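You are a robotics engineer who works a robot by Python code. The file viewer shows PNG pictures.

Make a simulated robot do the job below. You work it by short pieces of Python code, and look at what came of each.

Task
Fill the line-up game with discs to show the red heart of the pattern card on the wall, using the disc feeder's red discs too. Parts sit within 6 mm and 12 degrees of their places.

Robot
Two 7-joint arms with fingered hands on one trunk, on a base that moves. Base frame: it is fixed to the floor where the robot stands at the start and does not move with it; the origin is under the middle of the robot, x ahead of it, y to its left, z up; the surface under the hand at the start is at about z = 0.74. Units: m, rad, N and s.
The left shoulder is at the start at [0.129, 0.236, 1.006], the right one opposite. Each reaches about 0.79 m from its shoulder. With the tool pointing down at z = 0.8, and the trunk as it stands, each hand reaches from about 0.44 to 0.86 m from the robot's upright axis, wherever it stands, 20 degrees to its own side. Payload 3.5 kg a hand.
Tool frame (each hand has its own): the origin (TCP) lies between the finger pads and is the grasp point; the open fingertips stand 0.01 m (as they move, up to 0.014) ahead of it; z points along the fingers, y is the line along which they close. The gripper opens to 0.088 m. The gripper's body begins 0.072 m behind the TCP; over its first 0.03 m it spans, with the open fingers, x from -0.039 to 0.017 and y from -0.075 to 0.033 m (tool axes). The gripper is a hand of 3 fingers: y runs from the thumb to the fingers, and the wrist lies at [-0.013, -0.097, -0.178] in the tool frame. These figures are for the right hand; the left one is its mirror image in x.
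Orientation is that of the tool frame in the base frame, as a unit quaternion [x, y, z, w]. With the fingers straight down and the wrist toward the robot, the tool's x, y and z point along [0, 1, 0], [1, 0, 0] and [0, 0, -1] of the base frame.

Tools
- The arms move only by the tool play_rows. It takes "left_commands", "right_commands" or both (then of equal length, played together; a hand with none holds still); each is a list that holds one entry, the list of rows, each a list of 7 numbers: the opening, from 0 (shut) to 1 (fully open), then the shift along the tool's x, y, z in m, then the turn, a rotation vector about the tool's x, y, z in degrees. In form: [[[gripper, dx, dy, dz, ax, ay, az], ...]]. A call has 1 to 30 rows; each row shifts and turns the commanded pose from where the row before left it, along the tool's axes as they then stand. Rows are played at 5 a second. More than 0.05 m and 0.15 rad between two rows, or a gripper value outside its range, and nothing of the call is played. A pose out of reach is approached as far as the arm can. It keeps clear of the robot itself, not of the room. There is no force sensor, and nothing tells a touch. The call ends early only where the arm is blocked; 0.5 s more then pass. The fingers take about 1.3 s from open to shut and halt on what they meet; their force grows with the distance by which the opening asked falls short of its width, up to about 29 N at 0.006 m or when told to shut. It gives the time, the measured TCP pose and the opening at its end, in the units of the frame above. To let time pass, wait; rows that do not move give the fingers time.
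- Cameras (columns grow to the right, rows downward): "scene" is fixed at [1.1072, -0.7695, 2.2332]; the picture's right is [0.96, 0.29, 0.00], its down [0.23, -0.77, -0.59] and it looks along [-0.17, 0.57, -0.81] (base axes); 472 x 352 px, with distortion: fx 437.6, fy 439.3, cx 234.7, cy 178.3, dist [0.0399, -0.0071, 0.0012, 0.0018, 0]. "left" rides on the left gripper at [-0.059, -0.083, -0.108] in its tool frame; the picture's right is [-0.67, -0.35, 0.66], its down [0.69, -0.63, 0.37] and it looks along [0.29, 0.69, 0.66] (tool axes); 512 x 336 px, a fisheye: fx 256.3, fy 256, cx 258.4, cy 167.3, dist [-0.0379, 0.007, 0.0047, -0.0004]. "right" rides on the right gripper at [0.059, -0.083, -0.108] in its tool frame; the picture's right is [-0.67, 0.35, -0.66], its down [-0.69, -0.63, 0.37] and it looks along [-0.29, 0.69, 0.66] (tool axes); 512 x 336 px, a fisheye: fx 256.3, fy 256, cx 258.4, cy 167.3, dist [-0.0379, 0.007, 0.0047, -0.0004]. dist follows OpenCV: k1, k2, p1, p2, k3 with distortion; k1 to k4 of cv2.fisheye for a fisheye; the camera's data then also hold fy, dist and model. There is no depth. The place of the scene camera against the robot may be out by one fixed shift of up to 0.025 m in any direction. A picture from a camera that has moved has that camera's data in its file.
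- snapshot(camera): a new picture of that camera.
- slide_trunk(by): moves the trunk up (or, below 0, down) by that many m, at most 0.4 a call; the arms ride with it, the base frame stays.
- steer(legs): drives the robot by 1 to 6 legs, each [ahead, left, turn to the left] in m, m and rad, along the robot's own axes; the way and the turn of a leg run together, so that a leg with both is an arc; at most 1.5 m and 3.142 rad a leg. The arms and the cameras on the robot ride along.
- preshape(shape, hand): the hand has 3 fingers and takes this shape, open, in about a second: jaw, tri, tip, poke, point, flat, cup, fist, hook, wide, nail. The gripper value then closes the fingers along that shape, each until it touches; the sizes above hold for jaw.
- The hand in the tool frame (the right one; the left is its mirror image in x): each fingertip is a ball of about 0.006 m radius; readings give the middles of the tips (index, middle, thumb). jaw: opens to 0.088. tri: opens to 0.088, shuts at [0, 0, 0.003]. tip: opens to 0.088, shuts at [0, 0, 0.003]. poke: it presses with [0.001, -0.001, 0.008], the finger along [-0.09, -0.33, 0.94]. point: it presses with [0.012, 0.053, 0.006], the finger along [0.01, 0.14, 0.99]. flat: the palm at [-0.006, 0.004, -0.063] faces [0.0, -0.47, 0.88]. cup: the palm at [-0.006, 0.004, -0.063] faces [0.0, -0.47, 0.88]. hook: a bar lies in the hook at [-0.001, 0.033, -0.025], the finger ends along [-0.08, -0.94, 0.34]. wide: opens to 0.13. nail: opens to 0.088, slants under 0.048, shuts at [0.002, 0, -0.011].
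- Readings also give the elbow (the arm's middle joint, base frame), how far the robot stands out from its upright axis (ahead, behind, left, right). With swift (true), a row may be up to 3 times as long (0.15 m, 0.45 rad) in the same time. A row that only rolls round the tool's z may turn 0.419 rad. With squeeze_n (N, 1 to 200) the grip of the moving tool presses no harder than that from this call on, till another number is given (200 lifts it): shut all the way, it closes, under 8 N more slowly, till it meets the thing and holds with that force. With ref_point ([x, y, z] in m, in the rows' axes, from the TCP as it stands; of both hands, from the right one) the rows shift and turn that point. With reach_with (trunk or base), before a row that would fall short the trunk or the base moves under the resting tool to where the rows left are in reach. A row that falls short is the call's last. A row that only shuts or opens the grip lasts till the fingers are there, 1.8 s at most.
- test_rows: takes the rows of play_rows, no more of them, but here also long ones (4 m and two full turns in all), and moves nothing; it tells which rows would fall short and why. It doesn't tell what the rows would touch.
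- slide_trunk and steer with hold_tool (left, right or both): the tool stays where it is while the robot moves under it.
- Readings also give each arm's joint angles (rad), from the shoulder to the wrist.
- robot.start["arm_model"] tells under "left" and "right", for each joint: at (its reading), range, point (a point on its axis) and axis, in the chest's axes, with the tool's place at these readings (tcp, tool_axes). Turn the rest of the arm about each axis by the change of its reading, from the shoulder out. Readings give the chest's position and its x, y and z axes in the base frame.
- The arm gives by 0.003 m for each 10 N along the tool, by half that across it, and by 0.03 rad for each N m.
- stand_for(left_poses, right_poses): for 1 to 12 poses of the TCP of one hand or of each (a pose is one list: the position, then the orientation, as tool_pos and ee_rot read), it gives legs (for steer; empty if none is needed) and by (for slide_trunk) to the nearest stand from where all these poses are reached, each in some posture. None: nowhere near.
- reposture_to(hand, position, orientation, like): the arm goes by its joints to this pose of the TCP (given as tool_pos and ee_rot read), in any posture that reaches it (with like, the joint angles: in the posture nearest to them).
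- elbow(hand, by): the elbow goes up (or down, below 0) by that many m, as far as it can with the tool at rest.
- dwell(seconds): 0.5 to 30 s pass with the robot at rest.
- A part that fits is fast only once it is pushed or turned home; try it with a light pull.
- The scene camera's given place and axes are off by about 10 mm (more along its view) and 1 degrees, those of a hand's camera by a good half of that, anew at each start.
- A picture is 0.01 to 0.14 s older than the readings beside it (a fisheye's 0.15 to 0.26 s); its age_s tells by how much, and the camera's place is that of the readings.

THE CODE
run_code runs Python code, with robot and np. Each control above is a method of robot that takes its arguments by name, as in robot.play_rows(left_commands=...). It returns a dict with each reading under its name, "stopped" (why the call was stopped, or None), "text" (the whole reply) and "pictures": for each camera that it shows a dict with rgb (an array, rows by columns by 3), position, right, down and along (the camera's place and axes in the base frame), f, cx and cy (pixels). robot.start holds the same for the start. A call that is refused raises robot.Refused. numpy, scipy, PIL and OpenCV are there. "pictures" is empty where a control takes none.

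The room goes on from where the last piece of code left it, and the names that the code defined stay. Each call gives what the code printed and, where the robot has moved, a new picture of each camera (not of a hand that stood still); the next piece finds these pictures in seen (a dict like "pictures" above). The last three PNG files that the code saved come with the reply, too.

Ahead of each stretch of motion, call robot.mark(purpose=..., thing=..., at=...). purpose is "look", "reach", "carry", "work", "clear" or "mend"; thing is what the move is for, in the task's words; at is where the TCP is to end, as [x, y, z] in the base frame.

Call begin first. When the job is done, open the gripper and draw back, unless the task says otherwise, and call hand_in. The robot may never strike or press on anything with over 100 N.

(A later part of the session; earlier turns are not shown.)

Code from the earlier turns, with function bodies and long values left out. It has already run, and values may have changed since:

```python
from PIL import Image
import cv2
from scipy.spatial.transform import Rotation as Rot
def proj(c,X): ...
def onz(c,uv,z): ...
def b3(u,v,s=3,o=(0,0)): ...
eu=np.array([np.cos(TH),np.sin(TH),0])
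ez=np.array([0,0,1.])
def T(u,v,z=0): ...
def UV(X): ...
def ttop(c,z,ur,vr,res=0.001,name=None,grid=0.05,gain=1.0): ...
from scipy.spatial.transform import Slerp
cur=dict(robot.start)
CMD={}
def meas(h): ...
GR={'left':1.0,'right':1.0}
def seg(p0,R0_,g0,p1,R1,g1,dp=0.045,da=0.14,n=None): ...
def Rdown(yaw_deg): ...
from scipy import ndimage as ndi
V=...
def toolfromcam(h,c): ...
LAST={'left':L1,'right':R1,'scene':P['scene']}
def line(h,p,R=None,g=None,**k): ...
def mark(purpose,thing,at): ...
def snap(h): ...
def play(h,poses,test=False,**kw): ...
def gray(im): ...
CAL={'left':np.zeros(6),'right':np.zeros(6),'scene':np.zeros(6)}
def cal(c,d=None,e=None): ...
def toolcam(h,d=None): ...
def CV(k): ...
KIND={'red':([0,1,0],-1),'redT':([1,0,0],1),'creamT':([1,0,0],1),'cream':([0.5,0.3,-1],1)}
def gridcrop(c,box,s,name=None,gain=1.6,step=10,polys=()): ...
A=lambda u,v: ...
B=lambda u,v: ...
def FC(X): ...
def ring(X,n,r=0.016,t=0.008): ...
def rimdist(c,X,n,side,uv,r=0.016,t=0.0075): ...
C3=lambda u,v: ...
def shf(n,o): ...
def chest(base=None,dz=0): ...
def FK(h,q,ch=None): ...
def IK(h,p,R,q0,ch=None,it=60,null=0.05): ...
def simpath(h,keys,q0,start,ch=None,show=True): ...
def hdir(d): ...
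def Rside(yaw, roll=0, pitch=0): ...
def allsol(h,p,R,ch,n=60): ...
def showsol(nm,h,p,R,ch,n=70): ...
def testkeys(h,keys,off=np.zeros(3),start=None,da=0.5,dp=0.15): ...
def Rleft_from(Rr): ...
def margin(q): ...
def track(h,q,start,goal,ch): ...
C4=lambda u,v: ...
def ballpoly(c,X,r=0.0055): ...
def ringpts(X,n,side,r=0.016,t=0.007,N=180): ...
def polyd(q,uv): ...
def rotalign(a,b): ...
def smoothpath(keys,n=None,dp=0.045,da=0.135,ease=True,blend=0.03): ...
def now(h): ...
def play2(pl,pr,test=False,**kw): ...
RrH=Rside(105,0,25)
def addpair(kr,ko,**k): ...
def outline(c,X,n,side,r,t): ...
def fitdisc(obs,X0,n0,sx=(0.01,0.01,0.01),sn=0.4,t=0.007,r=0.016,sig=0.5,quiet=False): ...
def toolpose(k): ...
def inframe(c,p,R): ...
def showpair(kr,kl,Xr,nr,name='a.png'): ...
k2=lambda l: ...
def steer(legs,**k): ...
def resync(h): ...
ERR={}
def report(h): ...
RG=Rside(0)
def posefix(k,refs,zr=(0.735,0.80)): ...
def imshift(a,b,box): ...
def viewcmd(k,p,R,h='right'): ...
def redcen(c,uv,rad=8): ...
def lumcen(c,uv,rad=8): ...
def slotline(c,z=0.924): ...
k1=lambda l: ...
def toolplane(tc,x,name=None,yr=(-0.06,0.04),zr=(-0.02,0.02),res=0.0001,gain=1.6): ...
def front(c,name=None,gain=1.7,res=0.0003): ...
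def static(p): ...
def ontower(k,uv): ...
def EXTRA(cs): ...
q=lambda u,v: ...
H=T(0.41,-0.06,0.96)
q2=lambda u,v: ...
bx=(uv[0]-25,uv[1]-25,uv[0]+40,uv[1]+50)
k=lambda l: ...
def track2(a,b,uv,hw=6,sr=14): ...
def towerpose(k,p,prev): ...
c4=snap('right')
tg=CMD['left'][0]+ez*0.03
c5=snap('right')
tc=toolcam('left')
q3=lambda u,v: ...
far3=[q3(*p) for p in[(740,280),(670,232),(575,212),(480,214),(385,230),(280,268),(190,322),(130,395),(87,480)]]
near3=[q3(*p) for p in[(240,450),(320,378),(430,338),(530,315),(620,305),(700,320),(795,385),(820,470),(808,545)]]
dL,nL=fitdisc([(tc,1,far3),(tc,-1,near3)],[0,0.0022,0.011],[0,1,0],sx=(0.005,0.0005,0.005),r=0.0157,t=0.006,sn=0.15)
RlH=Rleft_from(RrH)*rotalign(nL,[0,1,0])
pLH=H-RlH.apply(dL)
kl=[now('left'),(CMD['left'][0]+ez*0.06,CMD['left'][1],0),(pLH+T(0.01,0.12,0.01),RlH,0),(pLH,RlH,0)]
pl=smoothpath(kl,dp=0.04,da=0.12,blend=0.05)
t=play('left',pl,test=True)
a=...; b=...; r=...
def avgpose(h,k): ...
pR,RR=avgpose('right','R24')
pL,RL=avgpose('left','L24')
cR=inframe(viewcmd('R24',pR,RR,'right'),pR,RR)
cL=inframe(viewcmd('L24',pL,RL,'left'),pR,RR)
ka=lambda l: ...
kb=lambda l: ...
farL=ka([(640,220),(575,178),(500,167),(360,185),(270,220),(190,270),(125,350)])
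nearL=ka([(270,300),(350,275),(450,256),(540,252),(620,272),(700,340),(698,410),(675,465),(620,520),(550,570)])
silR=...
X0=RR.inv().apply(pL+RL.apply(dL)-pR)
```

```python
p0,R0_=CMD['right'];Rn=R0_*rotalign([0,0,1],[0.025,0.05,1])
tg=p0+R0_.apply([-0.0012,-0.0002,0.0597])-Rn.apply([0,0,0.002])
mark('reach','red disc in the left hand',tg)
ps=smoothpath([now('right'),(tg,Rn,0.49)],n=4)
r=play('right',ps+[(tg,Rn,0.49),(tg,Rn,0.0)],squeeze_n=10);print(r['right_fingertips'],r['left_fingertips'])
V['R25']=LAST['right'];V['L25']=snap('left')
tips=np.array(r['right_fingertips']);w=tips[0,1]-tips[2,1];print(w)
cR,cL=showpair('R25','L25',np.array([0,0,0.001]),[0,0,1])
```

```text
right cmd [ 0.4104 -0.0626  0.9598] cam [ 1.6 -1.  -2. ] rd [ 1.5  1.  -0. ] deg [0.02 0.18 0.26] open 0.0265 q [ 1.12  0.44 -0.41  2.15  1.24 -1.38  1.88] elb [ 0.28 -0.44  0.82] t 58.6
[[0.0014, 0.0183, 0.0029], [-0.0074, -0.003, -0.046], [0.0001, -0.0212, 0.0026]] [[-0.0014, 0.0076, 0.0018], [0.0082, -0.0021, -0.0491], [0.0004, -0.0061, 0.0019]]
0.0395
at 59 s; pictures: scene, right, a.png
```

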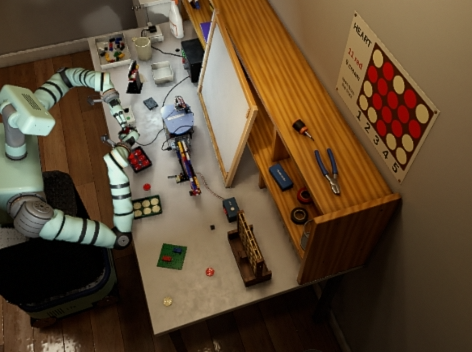

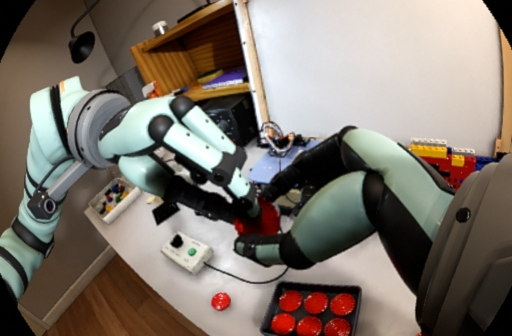

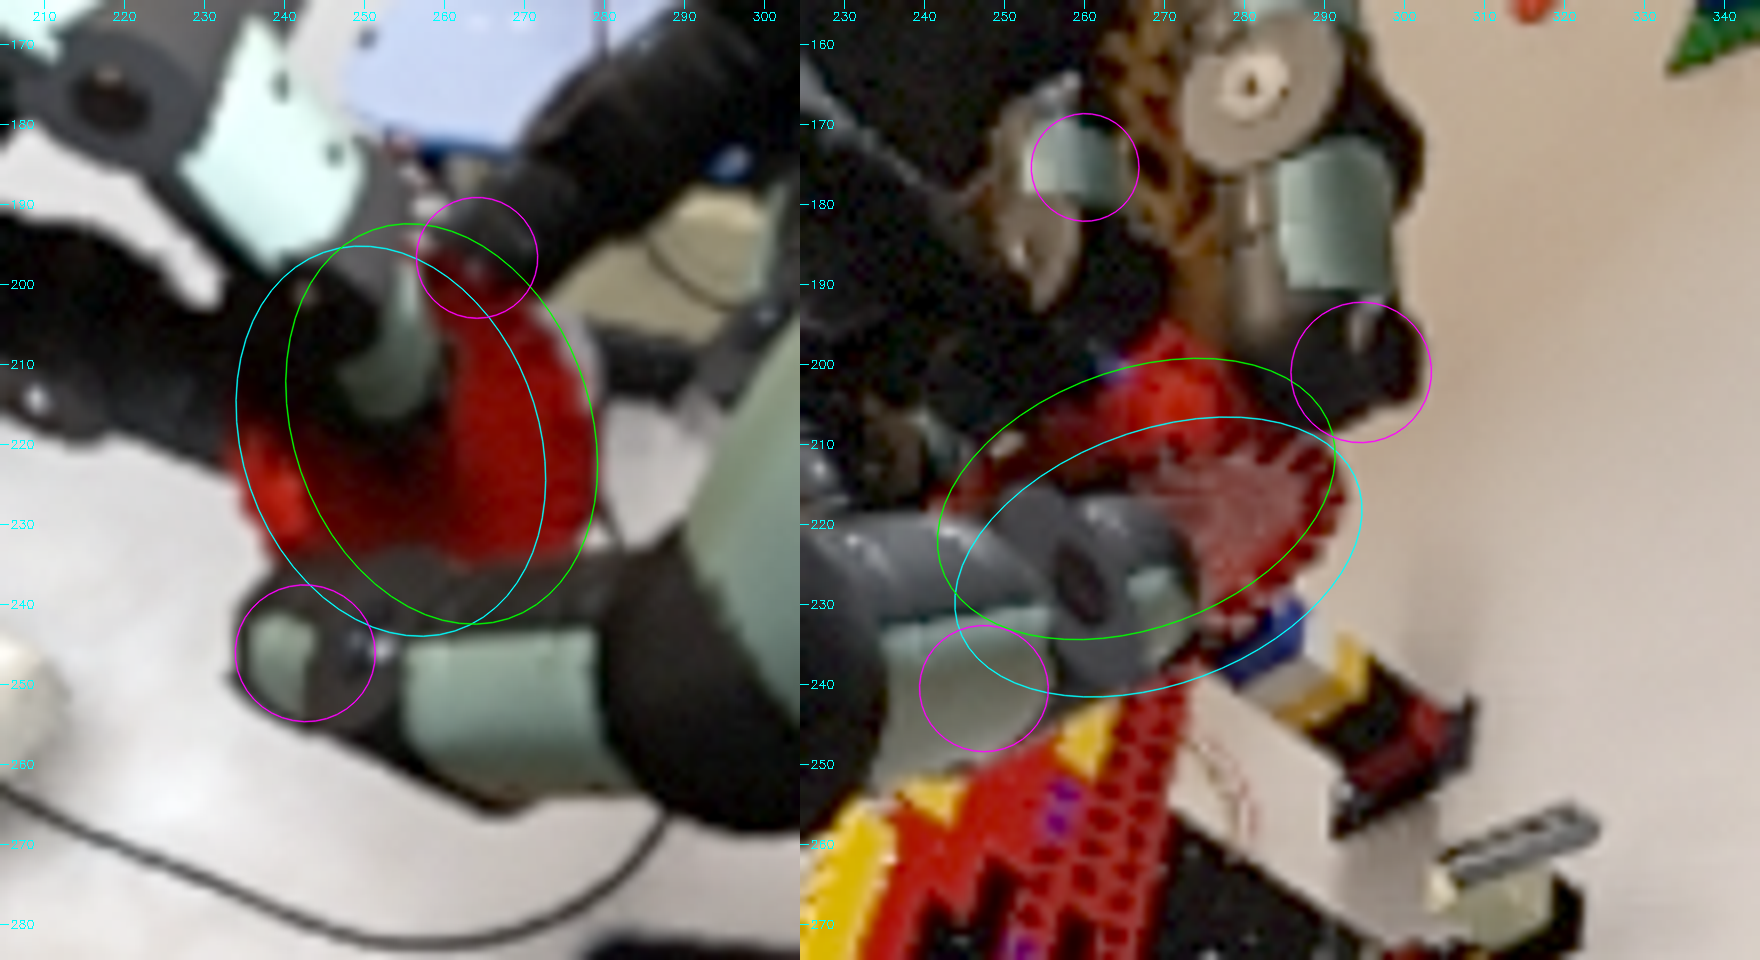

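```python
def autofit(obs,X0,n0=(0,0,1.),sx=(0.003,0.0004,0.003),sn=0.15,r=0.0156,t=0.005,iters=4,sr=4.0,quiet=False):
    """obs: list of (cam in frame, mask of usable pixels or None). Edge search along the outline's normals."""
    X,n=np.array(X0,float),np.array(n0,float)
    for it in range(iters):
        O=[];s_=sr if it<2 else 2.0
        for c,mask in obs:
            q=outline(c,X,n,0,r,t);d=np.r_[0,np.cumsum(np.linalg.norm(np.diff(q,axis=0),axis=1))];ss=np.arange(0,d[-1],2.0)
            pts=np.c_[np.interp(ss,d,q[:,0]),np.interp(ss,d,q[:,1])];tg_=np.roll(pts,-1,0)-np.roll(pts,1,0);tg_/=np.linalg.norm(tg_,axis=1)[:,None]
            nr_=np.c_[tg_[:,1],-tg_[:,0]];nr_*=np.sign(np.einsum('ij,ij->i',nr_,pts-pts.mean(0)))[:,None]
            img=np.sqrt(c['rgb'].astype(float)+6);k=np.arange(-s_-1,s_+1.01,0.25);uvs=[]
            for p,nn,tt in zip(pts,nr_,tg_):
                if mask is not None and not mask(p): continue
                prof=np.mean([np.stack([ndi.map_coordinates(img[...,ch],[p[1]+o*tt[1]+k*nn[1],p[0]+o*tt[0]+k*nn[0]],order=1) for ch in range(3)],1) for o in(-1.5,0,1.5)],0)
                g=np.linalg.norm((prof[6:]-prof[:-6])*[0.7,1,0.7],axis=1);kk=k[3:-3];g=g*np.exp(-0.5*(kk/(1.3*s_))**2)
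                i=g.argmax()
                if g[i]>0.9 and 0<i<len(g)-1:
                    w=np.clip(g-0.7*g[i],0,None)*(np.abs(kk-kk[i])<1.3);uvs.append(p+nn*(w@kk)/w.sum())
            O.append((c,0,uvs))
        X,n=fitdisc(O,X0,n0,sx=sx,sn=sn,r=r,t=t,quiet=quiet or it<iters-1)
    return X,n,O
def showfit(O,X,n,name='a.png',r=0.0156,t=0.005,half=40,s=10):
    ims=[]
    for c,_,uvs in O:
        uv=proj(c,X)[0].astype(int);bx=(uv[0]-half,uv[1]-half,uv[0]+half,uv[1]+half)
        im=gridcrop(c,bx,s,None,1.7,polys=ring(X,n,r=r,t=t))
        for p in uvs: cv2.circle(im,tuple(int(v) for v in (p+.5-bx[:2])*s),2,(255,255,0),-1)
        ims.append(im)
    im=np.hstack(ims)
    if name: Image.fromarray(im).save(name)
    return im
def maskR(p): return p[1]<232 and not(p[0]>257 and p[1]<205)
p0,R0_=CMD['left'];tg=p0+R0_.apply([0,-0.01,-0.06])
mark('clear','red disc, now in the right hand',tg)
ps=[(p0,R0_,0.25)]+seg(p0,R0_,0.25,p0+R0_.apply([0,0,-0.02]),R0_,0.25,n=2)+seg(p0+R0_.apply([0,0,-0.02]),R0_,0.25,tg,R0_,0.25,n=2)
r=play('left',ps);print(r['right_fingertips'],r['right_opening'])
V['L26']=LAST['left'];V['R26']=snap('right')
def tcam(k,h='right'):
    tc=toolcam(h);tc['rgb']=V[k]['rgb'];return tc
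ims=[]
for k in('R10','R12','R14','R26'):
    X,n,O=autofit([(tcam(k),maskR)],[0,-0.001,0.001]);ims.append(showfit(O,X,n,None,s=6))
Image.fromarray(np.hstack(ims)).save('a.png')
pR,RR=avgpose('right','R26');pL,RL=avgpose('left','L26');cL=inframe(viewcmd('L26',pL,RL,'left'),pR,RR)
X2,n2,O=autofit([(tcam('R26'),maskR),(cL,None)],X,n,sx=(0.003,0.001,0.003));showfit(O,X2,n2,'b.png');
```

```text
left cmd [ 0.3963 -0.015   1.0144] cam [ 0.1  0.6 -0.6] rd [ 1.5 -0.3 -2.2] deg [-0.13  0.03 -0.18] open 0.0226 q [ 1.14  1.34 -0.25  2.08  2.42 -1.08 -0.1 ] elb [0.2  0.35 0.98] t 61.2
[[0.0014, 0.0183, 0.0029], [-0.0065, -0.0015, -0.0486], [0.0001, -0.0212, 0.0026]] 0.0265
disc [-1.  -0.8  0.8] n [ 0.027 -0.09   0.996] rms px 0.20 sd [0.3 0.4 0.5] [0.6 1.1]
disc [-0.8 -0.9 -0.2] n [-0.041 -0.111  0.993] rms px 0.43 sd [0.3 0.4 0.5] [0.6 1.1]
disc [-2.1 -1.1  0.8] n [-0.143 -0.095  0.985] rms px 0.66 sd [0.3 0.4 0.5] [0.7 1.5]
disc [-1.1 -0.9  2. ] n [-0.11   0.004  0.994] rms px 0.35 sd [0.2 0.4 0.5] [0.8 1.5]
disc [-1.4  0.3  3. ] n [-0.179 -0.033  0.983] rms px 0.66 sd [0.1 0.1 0.1] [0.5 0.6]
at 61 s; pictures: scene, left, a.png, b.png
```

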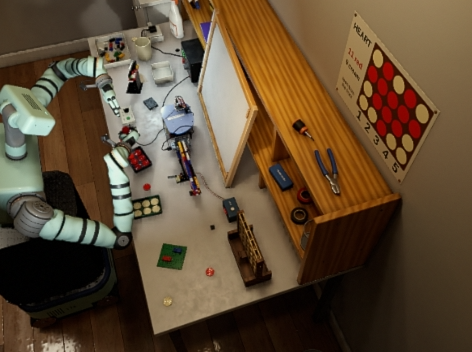

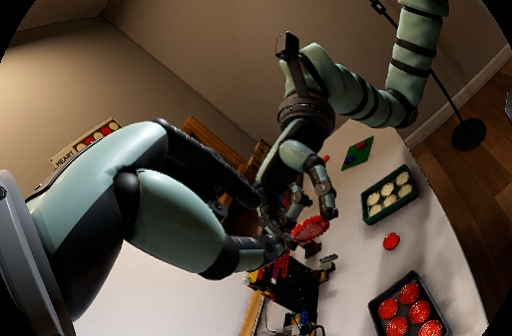

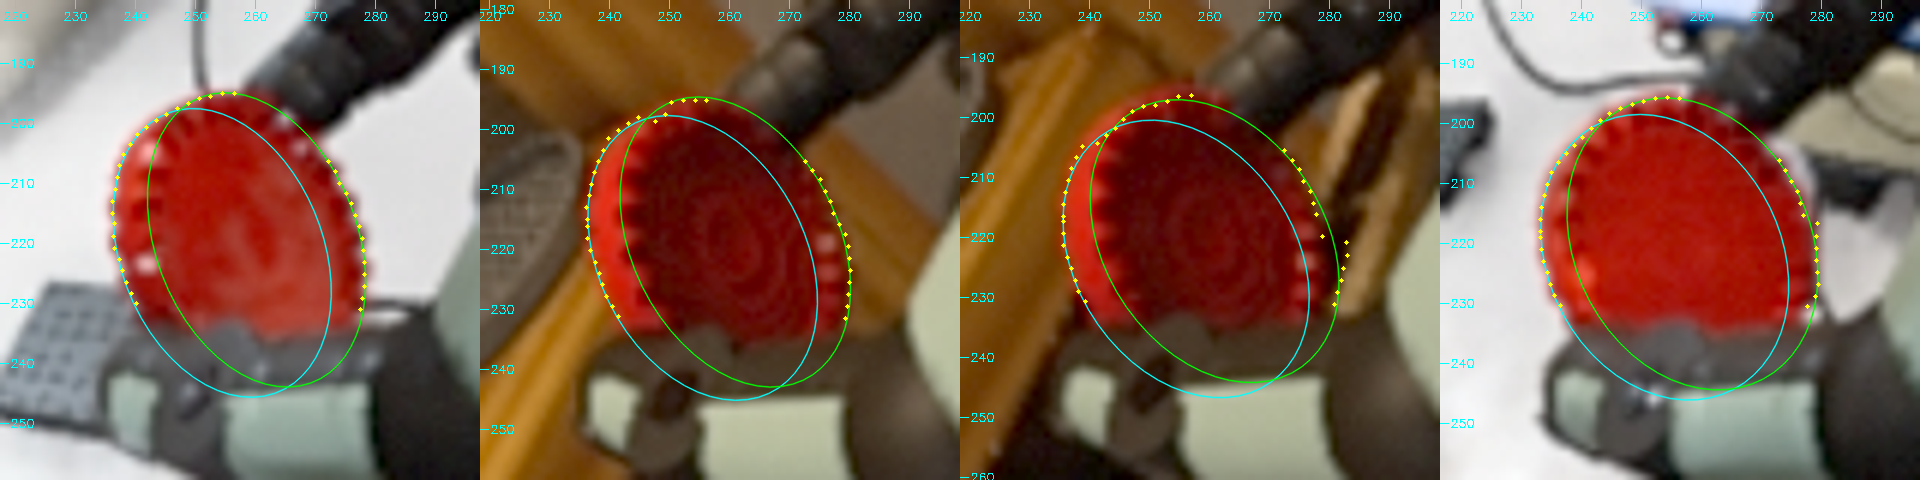

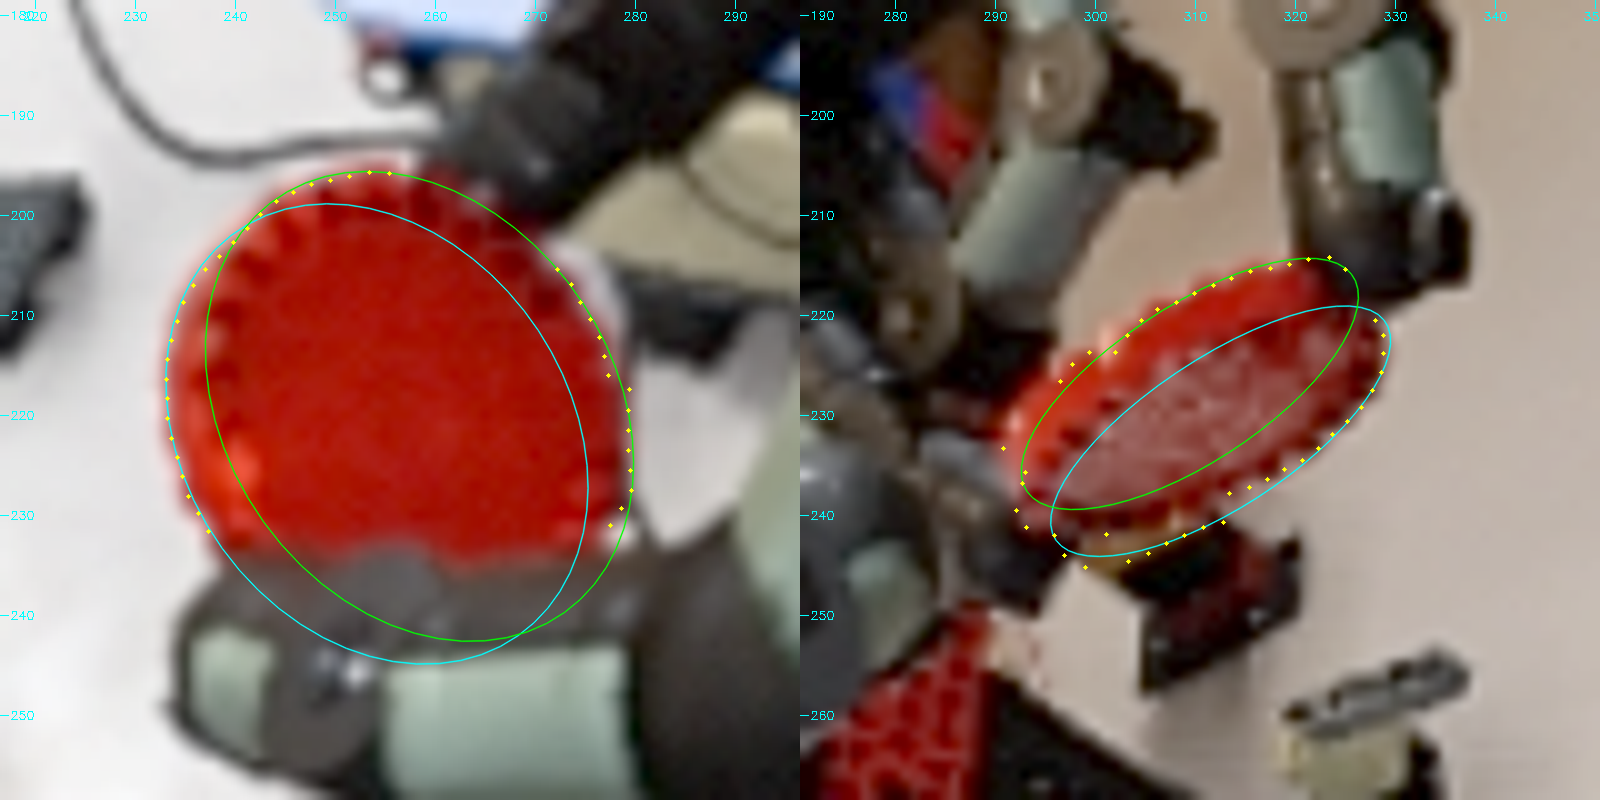

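```python
import inspect
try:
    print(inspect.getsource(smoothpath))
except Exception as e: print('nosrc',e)
from PIL import Image
s=robot.snapshot(camera='scene')['pictures']['scene']
Image.fromarray(s['rgb']).resize((944,704),Image.LANCZOS).save('a.png')
r=snap('right')
print(type(r), r.keys() if isinstance(r,dict) else None)
Image.fromarray(LAST['right']['rgb']).resize((1024,672),Image.LANCZOS).save('b.png')
print(CMD['right'][0],UV(CMD['right'][0]),GR, CAL, KIND)
print(V['R26'].keys())
import dis
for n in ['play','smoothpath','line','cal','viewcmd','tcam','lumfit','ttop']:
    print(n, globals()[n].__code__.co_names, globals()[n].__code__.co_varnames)
```

```text
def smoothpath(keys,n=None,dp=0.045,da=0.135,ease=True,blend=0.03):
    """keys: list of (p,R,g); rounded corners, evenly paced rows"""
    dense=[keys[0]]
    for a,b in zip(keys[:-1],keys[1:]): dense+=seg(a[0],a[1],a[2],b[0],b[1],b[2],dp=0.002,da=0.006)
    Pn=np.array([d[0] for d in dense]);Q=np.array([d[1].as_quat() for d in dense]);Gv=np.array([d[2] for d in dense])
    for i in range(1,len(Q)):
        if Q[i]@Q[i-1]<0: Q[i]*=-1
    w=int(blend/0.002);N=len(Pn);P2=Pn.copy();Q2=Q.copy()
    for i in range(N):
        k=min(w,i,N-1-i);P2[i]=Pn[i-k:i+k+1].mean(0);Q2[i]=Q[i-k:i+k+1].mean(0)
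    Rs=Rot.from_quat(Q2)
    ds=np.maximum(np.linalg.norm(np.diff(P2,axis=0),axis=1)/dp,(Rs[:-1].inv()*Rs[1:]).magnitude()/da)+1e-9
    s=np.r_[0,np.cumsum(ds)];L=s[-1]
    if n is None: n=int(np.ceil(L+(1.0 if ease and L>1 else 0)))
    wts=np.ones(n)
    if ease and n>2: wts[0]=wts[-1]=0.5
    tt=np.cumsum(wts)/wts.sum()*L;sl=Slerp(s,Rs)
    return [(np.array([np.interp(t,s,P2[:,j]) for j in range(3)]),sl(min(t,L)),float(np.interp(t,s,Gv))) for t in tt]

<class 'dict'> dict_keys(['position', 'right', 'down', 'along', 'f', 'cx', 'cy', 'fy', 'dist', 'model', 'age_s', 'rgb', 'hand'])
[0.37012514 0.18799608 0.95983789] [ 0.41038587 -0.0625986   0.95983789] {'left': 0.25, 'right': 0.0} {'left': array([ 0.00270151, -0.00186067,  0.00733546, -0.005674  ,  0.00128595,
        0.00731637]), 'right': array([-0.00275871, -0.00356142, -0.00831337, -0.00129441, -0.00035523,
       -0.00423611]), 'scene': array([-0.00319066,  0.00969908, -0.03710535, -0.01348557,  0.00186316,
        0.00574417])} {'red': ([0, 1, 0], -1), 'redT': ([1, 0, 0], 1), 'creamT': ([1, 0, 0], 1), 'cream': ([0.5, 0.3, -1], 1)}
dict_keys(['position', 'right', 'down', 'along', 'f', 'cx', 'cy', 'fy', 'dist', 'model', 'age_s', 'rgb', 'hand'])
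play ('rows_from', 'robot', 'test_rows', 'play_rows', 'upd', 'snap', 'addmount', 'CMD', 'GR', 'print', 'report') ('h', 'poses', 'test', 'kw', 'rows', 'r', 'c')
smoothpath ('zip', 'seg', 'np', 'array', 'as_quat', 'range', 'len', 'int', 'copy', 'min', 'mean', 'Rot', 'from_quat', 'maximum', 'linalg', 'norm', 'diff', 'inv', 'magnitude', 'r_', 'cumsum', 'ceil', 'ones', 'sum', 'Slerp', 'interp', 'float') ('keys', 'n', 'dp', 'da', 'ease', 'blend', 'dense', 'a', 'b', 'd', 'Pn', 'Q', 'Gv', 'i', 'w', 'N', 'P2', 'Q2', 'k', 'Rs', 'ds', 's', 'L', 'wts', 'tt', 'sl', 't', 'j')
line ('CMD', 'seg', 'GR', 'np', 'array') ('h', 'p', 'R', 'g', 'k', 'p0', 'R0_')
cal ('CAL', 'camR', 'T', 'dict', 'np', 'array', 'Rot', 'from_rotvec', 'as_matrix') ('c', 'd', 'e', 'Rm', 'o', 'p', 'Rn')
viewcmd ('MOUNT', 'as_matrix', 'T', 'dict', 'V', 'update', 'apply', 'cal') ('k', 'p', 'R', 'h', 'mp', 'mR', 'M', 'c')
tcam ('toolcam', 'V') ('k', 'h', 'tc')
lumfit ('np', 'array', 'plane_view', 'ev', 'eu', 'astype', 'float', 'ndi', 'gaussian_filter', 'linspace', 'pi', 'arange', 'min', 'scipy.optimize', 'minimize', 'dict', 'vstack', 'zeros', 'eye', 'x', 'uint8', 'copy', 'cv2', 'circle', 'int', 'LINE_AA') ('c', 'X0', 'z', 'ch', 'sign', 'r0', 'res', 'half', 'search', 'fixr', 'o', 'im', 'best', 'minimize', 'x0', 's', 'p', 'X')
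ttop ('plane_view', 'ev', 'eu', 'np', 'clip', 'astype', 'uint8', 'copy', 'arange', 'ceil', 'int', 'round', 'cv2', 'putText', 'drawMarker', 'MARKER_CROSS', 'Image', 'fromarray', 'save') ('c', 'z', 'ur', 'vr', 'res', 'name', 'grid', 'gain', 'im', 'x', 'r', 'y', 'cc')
at 61 s; pictures: a.png, b.png
```

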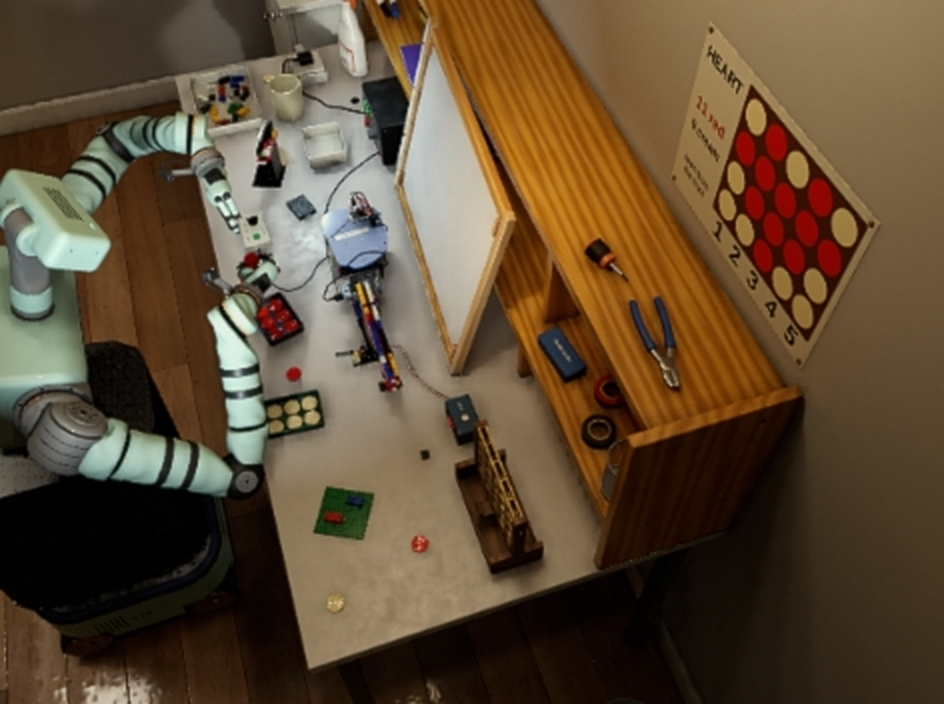

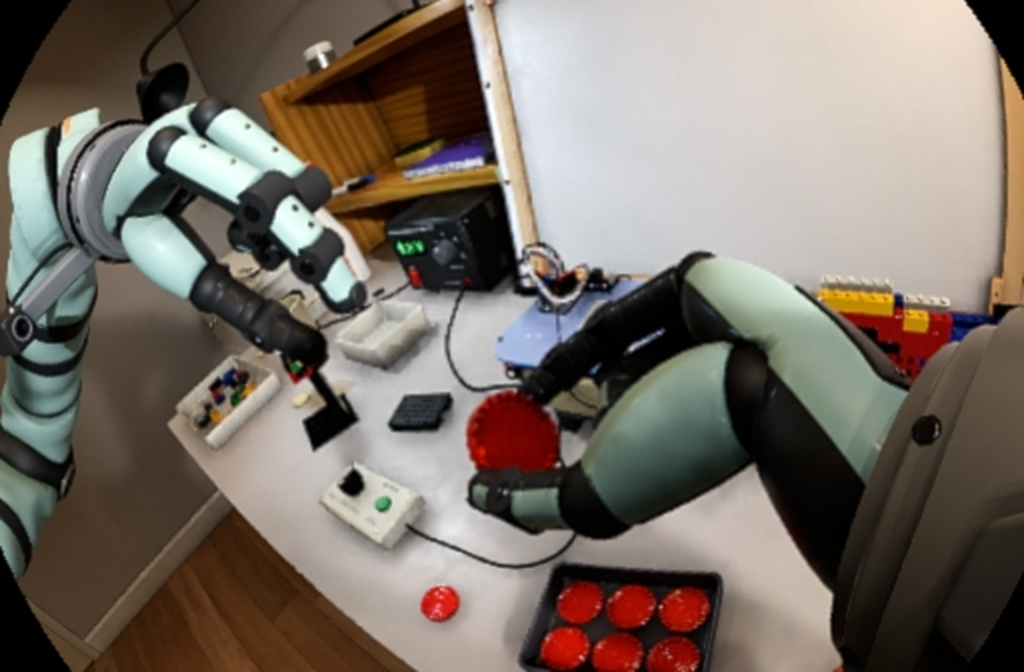

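```python
V['R27']=LAST['right']
ims=[]
for k in ['R10','R26','R27']:
    X,n,O=autofit([(tcam(k),maskR)],np.array([0,-0.0008,0.001]))
    ims.append(showfit(O,X,n,None,half=36,s=7))
    d=np.array([-1,0,0.])-n*(n@[-1,0,0]);d/=np.linalg.norm(d)
    print(k,'bottom',np.round((X+0.0156*d)*1000,1))
Image.fromarray(np.hstack(ims)).save('a.png')
ims=[gridcrop(V[k],(220,180,300,260),6,None,1.7) for k in ['R10','R27','R13']]
Image.fromarray(np.hstack(ims)).save('b.png')
ims=[gridcrop(V[k],(200,160,320,280),4,None,1.7) for k in ['R12','R14','R15']]
Image.fromarray(np.hstack(ims)).save('c.png')
```

```text
disc [-1.1 -0.6  1. ] n [ 0.025 -0.089  0.996] rms px 0.20 sd [0.3 0.4 0.5] [0.6 1.1]
R10 bottom [-16.7  -0.7   1.4]
disc [-1.2 -0.7  2.2] n [-0.114  0.006  0.993] rms px 0.34 sd [0.2 0.4 0.5] [0.8 1.5]
R26 bottom [-16.7  -0.7   0.4]
disc [-1.2 -0.7  2.2] n [-0.116  0.005  0.993] rms px 0.34 sd [0.2 0.4 0.5] [0.8 1.5]
R27 bottom [-16.7  -0.7   0.4]
at 61 s; pictures: a.png, b.png, c.png
```

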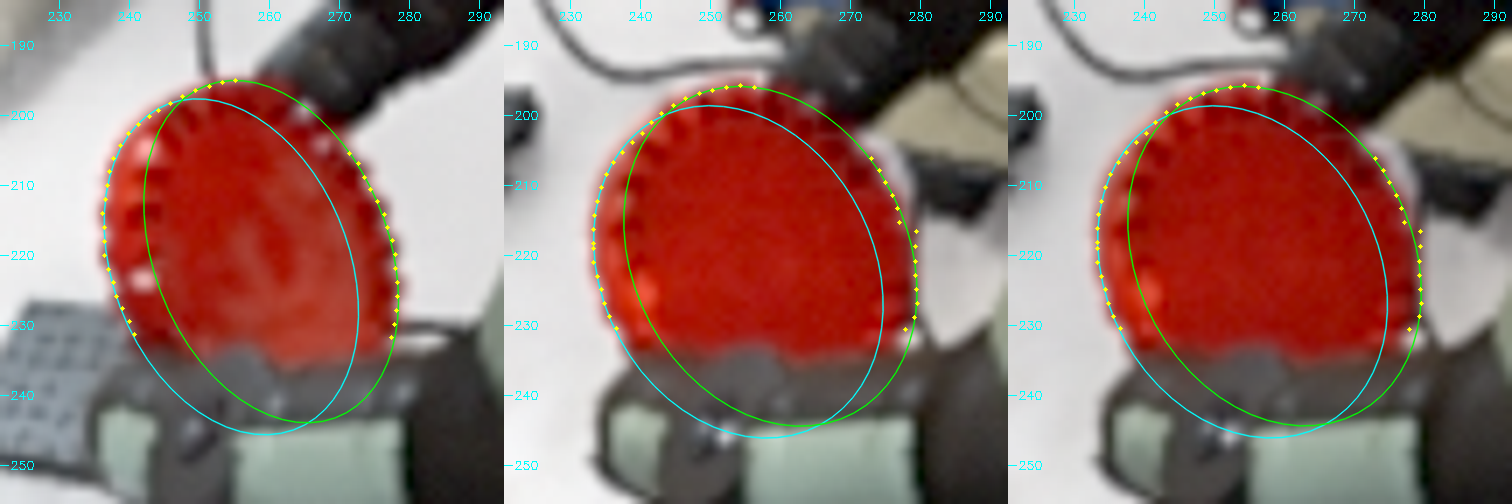

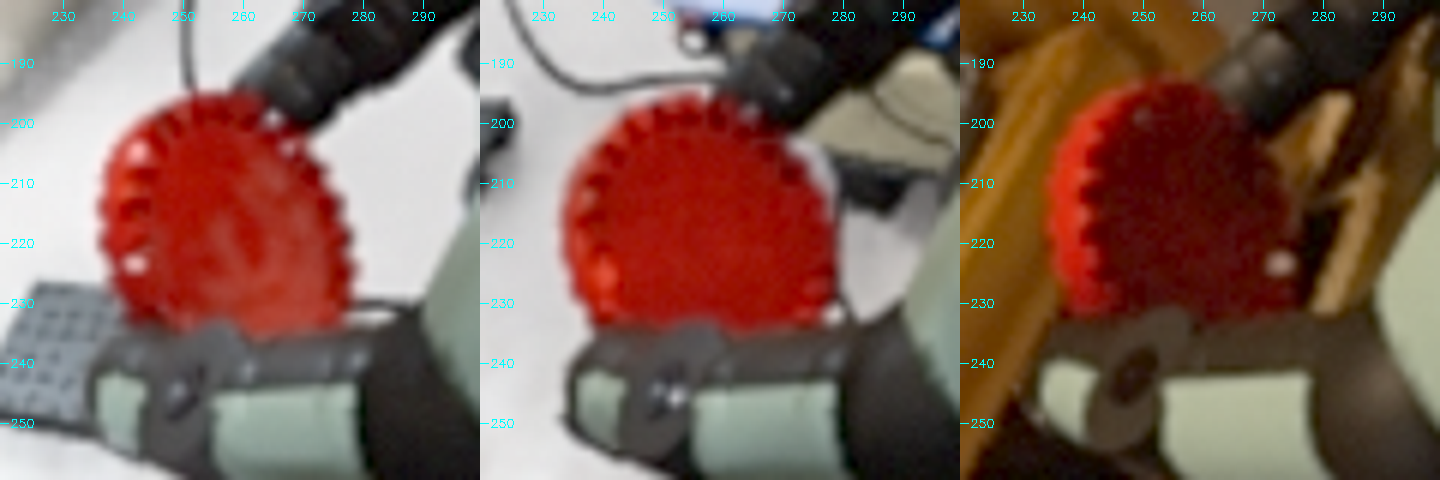

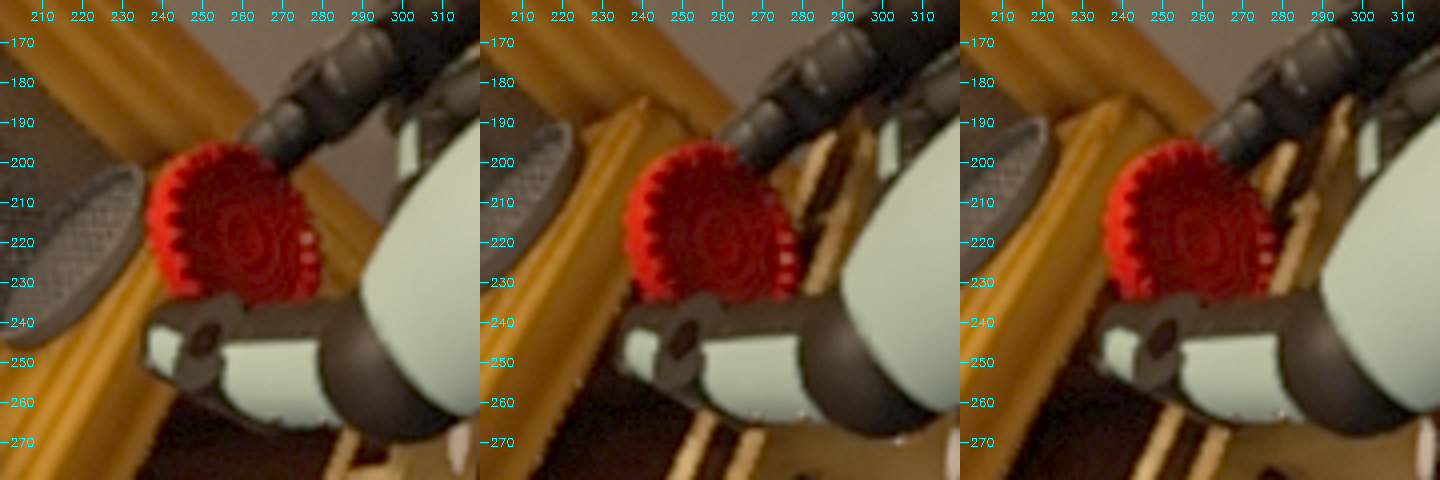

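```python
s['hand']='scene';V['S27']=s;cs=cal(s)
gridcrop(cs,(0,0,236,176),4,'a.png',2.0)
for uv in [(2,79),(45,70),(88,61)]:
    print(uv,np.round(UV(onz(cs,uv,0.0)),3))
for uv in [(88,39),(154,333)]:
    print(uv,np.round(UV(onz(cs,uv,0.74)),3))
Image.fromarray(ttop(cs,0.746,(0.3,0.8),(0.3,0.95),0.0007,None,0.05,1.5)).save('b.png')
print([ (k,V[k]['hand'],np.round(UV(V[k]['position']),2)) for k in V])
```

```text
(2, 79) [[-0.376  1.649  0.   ]]
(45, 70) [[-0.066  1.648  0.   ]]
(88, 61) [[0.257 1.646 0.   ]]
(88, 39) [[0.344 0.862 0.74 ]]
(154, 333) [[ 0.323 -0.793  0.74 ]]
[('L0', 'left', array([ 0.37, -0.02,  1.14])), ('R0', 'right', array([ 0.27, -0.26,  1.24])), ('L1', 'left', array([0.31, 0.2 , 1.14])), ('R1', 'right', array([ 0.37, -0.05,  1.24])), ('S', 'scene', array([ 0.45, -1.27,  2.23])), ('L2', 'left', array([0.39, 0.39, 1.08])), ('L3', 'left', array([0.42, 0.4 , 1.03])), ('L4', 'left', array([0.42, 0.4 , 0.99])), ('L5', 'left', array([0.42, 0.4 , 0.98])), ('L6', 'left', array([0.42, 0.4 , 1.01])), ('L7', 'left', array([0.39, 0.18, 1.03])), ('R7', 'right', array([ 0.44, -0.07,  1.09])), ('R8', 'right', array([ 0.43, -0.01,  1.07])), ('L8', 'left', array([0.39, 0.18, 1.03])), ('R9', 'right', array([ 0.43, -0.01,  1.07])), ('L9', 'left', array([0.39, 0.18, 1.03])), ('L10', 'left', array([0.37, 0.22, 1.08])), ('R10', 'right', array([ 0.43, -0.01,  1.07])), ('R11', 'right', array([ 0.52, -0.52,  1.05])), ('L11', 'left', array([0.41, 0.37, 1.03])), ('S11', 'scene', array([ 0.45, -1.27,  2.23])), ('R12', 'right', array([ 0.61, -0.56,  1.02])), ('S12', 'scene', array([ 0.45, -1.27,  2.23])), ('R13', 'right', array([ 0.61, -0.56,  1.  ])), ('S13', 'scene', array([ 0.45, -1.27,  2.23])), ('R14', 'right', array([ 0.61, -0.56,  1.  ])), ('R15', 'right', array([ 0.61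, -0.56,  0.99])), ('R16', 'right', array([ 0.61, -0.56,  0.99])), ('R17', 'right', array([ 0.58, -0.56,  1.01])), ('L18', 'left', array([0.41, 0.37, 0.97])), ('R18', 'right', array([ 0.36, -0.2 ,  1.08])), ('L19', 'left', array([0.41, 0.37, 0.97])), ('L20', 'left', array([0.41, 0.37, 0.97])), ('L21', 'left', array([0.41, 0.37, 0.98])), ('L22', 'left', array([0.39, 0.38, 0.97])), ('L23', 'left', array([0.39, 0.38, 1.  ])), ('L24', 'left', array([0.32, 0.06, 1.02])), ('R24', 'right', array([ 0.36, -0.21,  1.08])), ('R25', 'right', array([ 0.35, -0.16,  1.05])), ('L25', 'left', array([0.32, 0.06, 1.02])), ('L26', 'left', array([0.31, 0.09, 1.06])), ('R26', 'right', array([ 0.35, -0.16,  1.05])), ('R27', 'right', array([ 0.35, -0.16,  1.05])), ('S27', 'scene', array([ 0.45, -1.27,  2.23]))]
at 61 s; pictures: a.png, b.png
```

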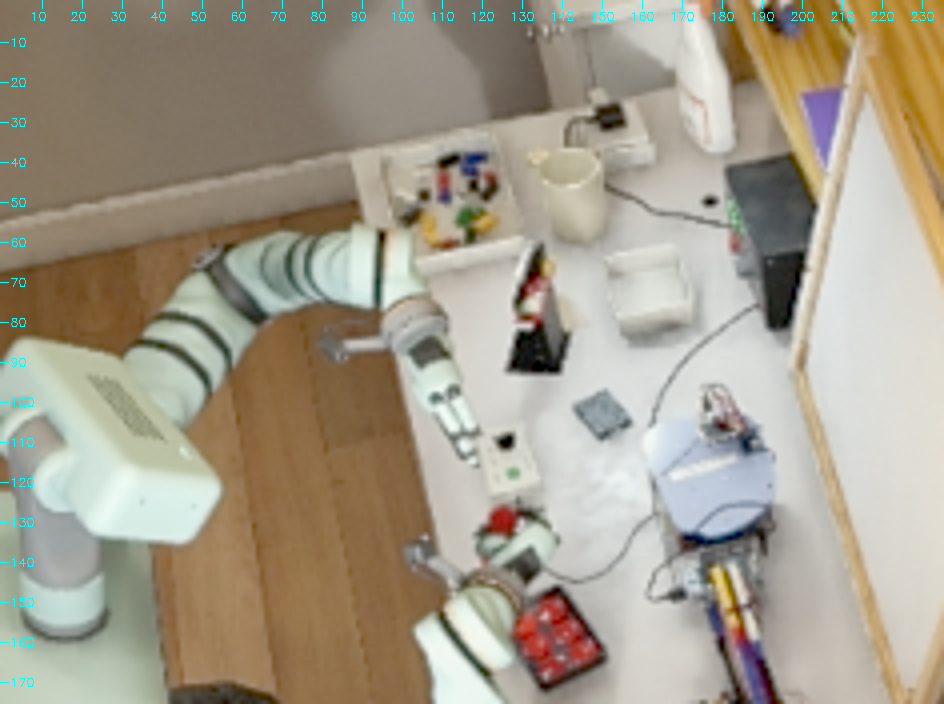

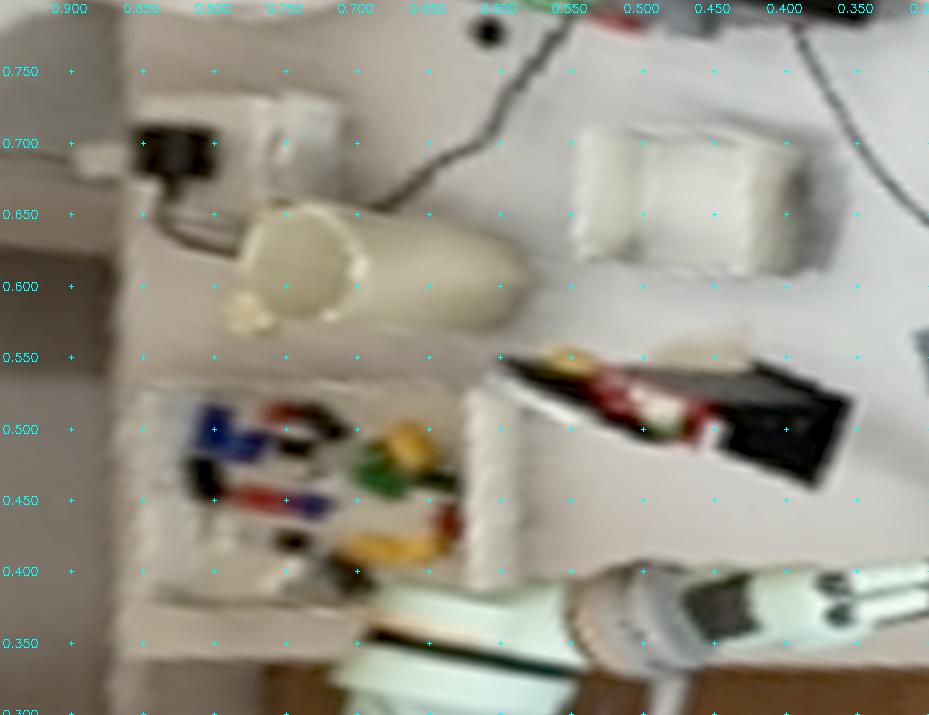

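```python
ims=[]
for k in ['L1','L2','L3','L11','R1','R27']:
    c=CV(k);print(k,np.round(proj(c,T(0.58,0.78,0.746))),np.round(proj(c,T(0.513,0.507,0.746))))
    ims.append(ttop(c,0.746,(0.35,0.75),(0.35,0.9),0.0011,None,0.05,1.5))
Image.fromarray(np.vstack([np.hstack(ims[:3]),np.hstack(ims[3:])])).save('a.png')
```

```text
L1 [[177. 300.]] [[250. 277.]]
L2 [[226. 402.]] [[327. 317.]]
L3 [[212. 412.]] [[327. 326.]]
L11 [[203. 413.]] [[310. 336.]]
R1 [[-18. -12.]] [[-13.  45.]]
R27 [[132. 175.]] [[150. 199.]]
at 61 s; pictures: a.png
```

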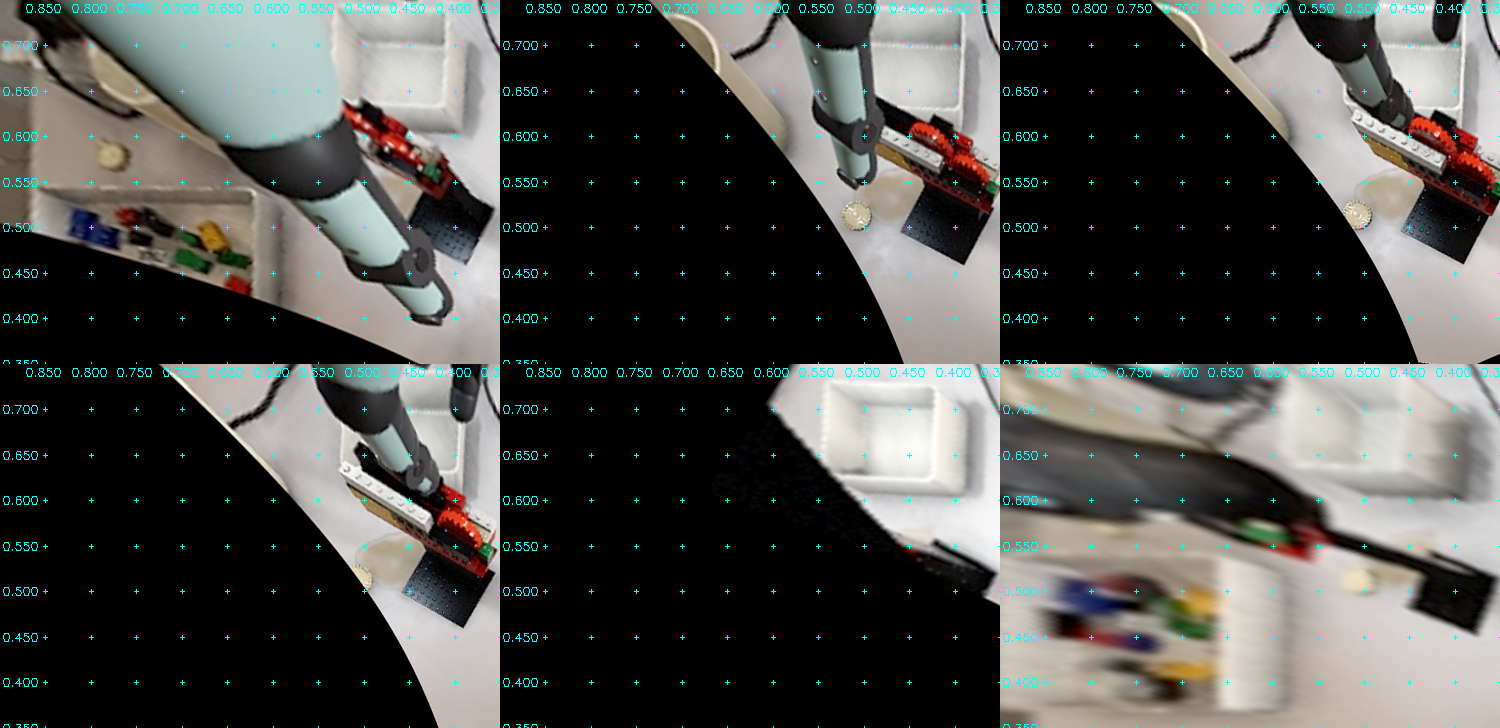

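```python
def SC(col,z): return T(0.7179-0.00015*(col-3)+SOFF[0],-0.6444-0.0365*(col-3)+SOFF[1],z+SOFF[2])
SOFF=np.zeros(3)
def slotpose(col,X,n,zc):
    R=rotalign(RG.apply(n),eu)*RG
    return SC(col,zc)-R.apply(X),R
HX,Hn=np.array([-0.0012,-0.0007,0.0023]),np.array([-0.125,-0.005,0.992])
p1,R1=slotpose(3,HX,Hn,0.9425)
keys=[now('right'),(T(0.47,-0.32,1.0),Rside(55,0,12),0),(T(0.64,-0.61,0.995),R1,0),(p1+0.035*ez,R1,0)]
pr=smoothpath(keys,blend=0.08)
pr+= [(p1+0.015*ez,R1,0),(p1+0.004*ez,R1,0),(p1,R1,0)]
pl=smoothpath([now('left'),(T(0.36,0.16,1.02),Slerp([0,1],Rot.concatenate([CMD['left'][1],Rdown(0)]))(0.5),0.4),(T(0.34,0.33,1.0),Rdown(0),0.5)],blend=0.06)
print(len(pl),len(pr))
print(play2(pl,pr,test=True))
q=simpath('right',[('k%d'%i,k[0],k[1]) for i,k in enumerate(keys[1:])],cur['right_joint angles'],CMD['right'])
q=simpath('left',[('k%d'%i,k[0],k[1]) for i,k in enumerate(pl[3::4])],cur['left_joint angles'],CMD['left'])
for k in ['R12','R13','R14','R15','R16']:
    p,R=toolfromcam('right',V[k]);print(k,np.round(UV(p),4),np.round(np.degrees(UV((R*RG.inv()).as_rotvec())),2))
print(np.round(np.array(ERR['right'])[:,:6]*1000,1))
```

```text
12 20
every row is in reach
left fingertips at the last pose, as now bent (base frame): [[0.098, 0.477, 0.996], [0.077, 0.471, 1.039], [0.069, 0.456, 0.997]]
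right fingertips at the last pose, as now bent (base frame): [[0.97, -0.121, 0.945], [0.917, -0.134, 0.931], [0.948, -0.089, 0.944]]
k0       [ 0.76  0.63  0.13  2.46  1.   -1.63  2.32] worst 0.0000 elbow [ 0.2  -0.53  0.78] reach 0.251
k1       [ 0.98  0.33  0.5   1.65 -0.31 -0.85  2.25] worst 0.0000 elbow [ 0.25 -0.44  0.78] reach 0.442
k2       [ 1.19  0.4   0.58  1.15 -0.61 -0.53  2.32] worst 0.0000 elbow [ 0.29 -0.45  0.84] reach 0.523
k0       [ 0.41  1.65  0.47  2.13  2.44 -1.13  0.17] worst 0.0000 elbow [0.09 0.39 1.03] reach 0.335
k1       [ 0.04  1.53  0.99  2.07  2.33 -1.65  0.68] worst 0.0000 elbow [0.04 0.4  1.  ] reach 0.349
k2       [-0.17  1.52  1.16  1.94  2.23 -1.92  0.92] worst 0.0000 elbow [0.02 0.4  1.01] reach 0.379
R12 [ 0.72   -0.6463  0.9634] [-0.21 -0.04 -0.04]
R13 [ 0.7176 -0.6458  0.9381] [-0.23 -0.12 -0.04]
R14 [ 0.7174 -0.6467  0.9409] [-0.3  -0.05 -0.08]
R15 [ 0.7176 -0.647   0.9363] [-0.23 -0.1   0.04]
R16 [ 0.7163 -0.6457  0.9313] [-0.13 -0.08 -0.05]
[[-0.1 -0.3 -1.2  0.9  0.1 -0.6]
 [ 1.   0.2 -1.6  1.  -0.1  0.5]
 [-0.6 -0.5  1.6 -0.7  0.1  1.5]
 [ 0.5 -1.4 -0.6 -0.5 -1.4 -1.2]
 [ 0.7 -1.7 -0.2  1.   0.1  2.1]
 [-0.6 -0.4 -0.2  0.4 -0.2  0.7]
 [ 1.1 -0.7 -0.4  0.6  1.2  0.3]
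 [ 0.3 -0.5 -0.   0.1  1.5  0.1]
 [ 0.6 -0.9 -0.1  0.2  1.   0. ]
 [ 1.6 -1.  -2.   1.5  1.  -0. ]]
at 61 s; pictures: scene
```

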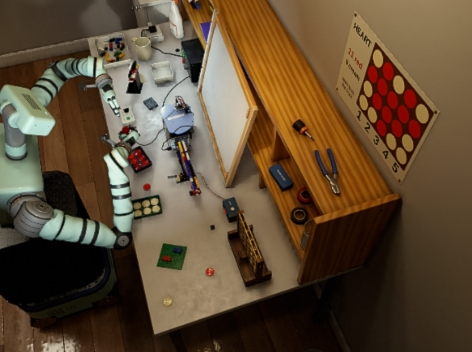

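```python
mark('carry','second feeder red disc to column 3',p1)
r=play2(pl,pr)
V['R28']=LAST['right'];V['L28']=LAST['left']
ims=[gridcrop(V[k],(220,170,320,280),7,None,1.7) for k in ['R14','R28']]
Image.fromarray(np.hstack(ims)).save('a.png')
```

```text
left cmd [0.34 0.33 1.  ] cam [ 0.2 -1.8 -0.1] rd [-0.1 -0.4 -1.2] deg [-0.26 -0.15 -0.14] open 0.0431 q [-0.15  1.51  1.16  1.95  2.23 -1.94  0.93] elb [0.02 0.4  1.  ] t 66.4
right cmd [ 0.7155 -0.6451  0.9434] cam [ 1.   1.  -0.4] rd [0.7 0.9 0.2] deg [ 0.13 -0.03  0.01] open 0.0259 q [ 1.09  0.48  0.39  1.13 -0.68 -0.58  2.66] elb [ 0.27 -0.47  0.82] t 66.4
at 66 s; pictures: scene, right, left, a.png
```

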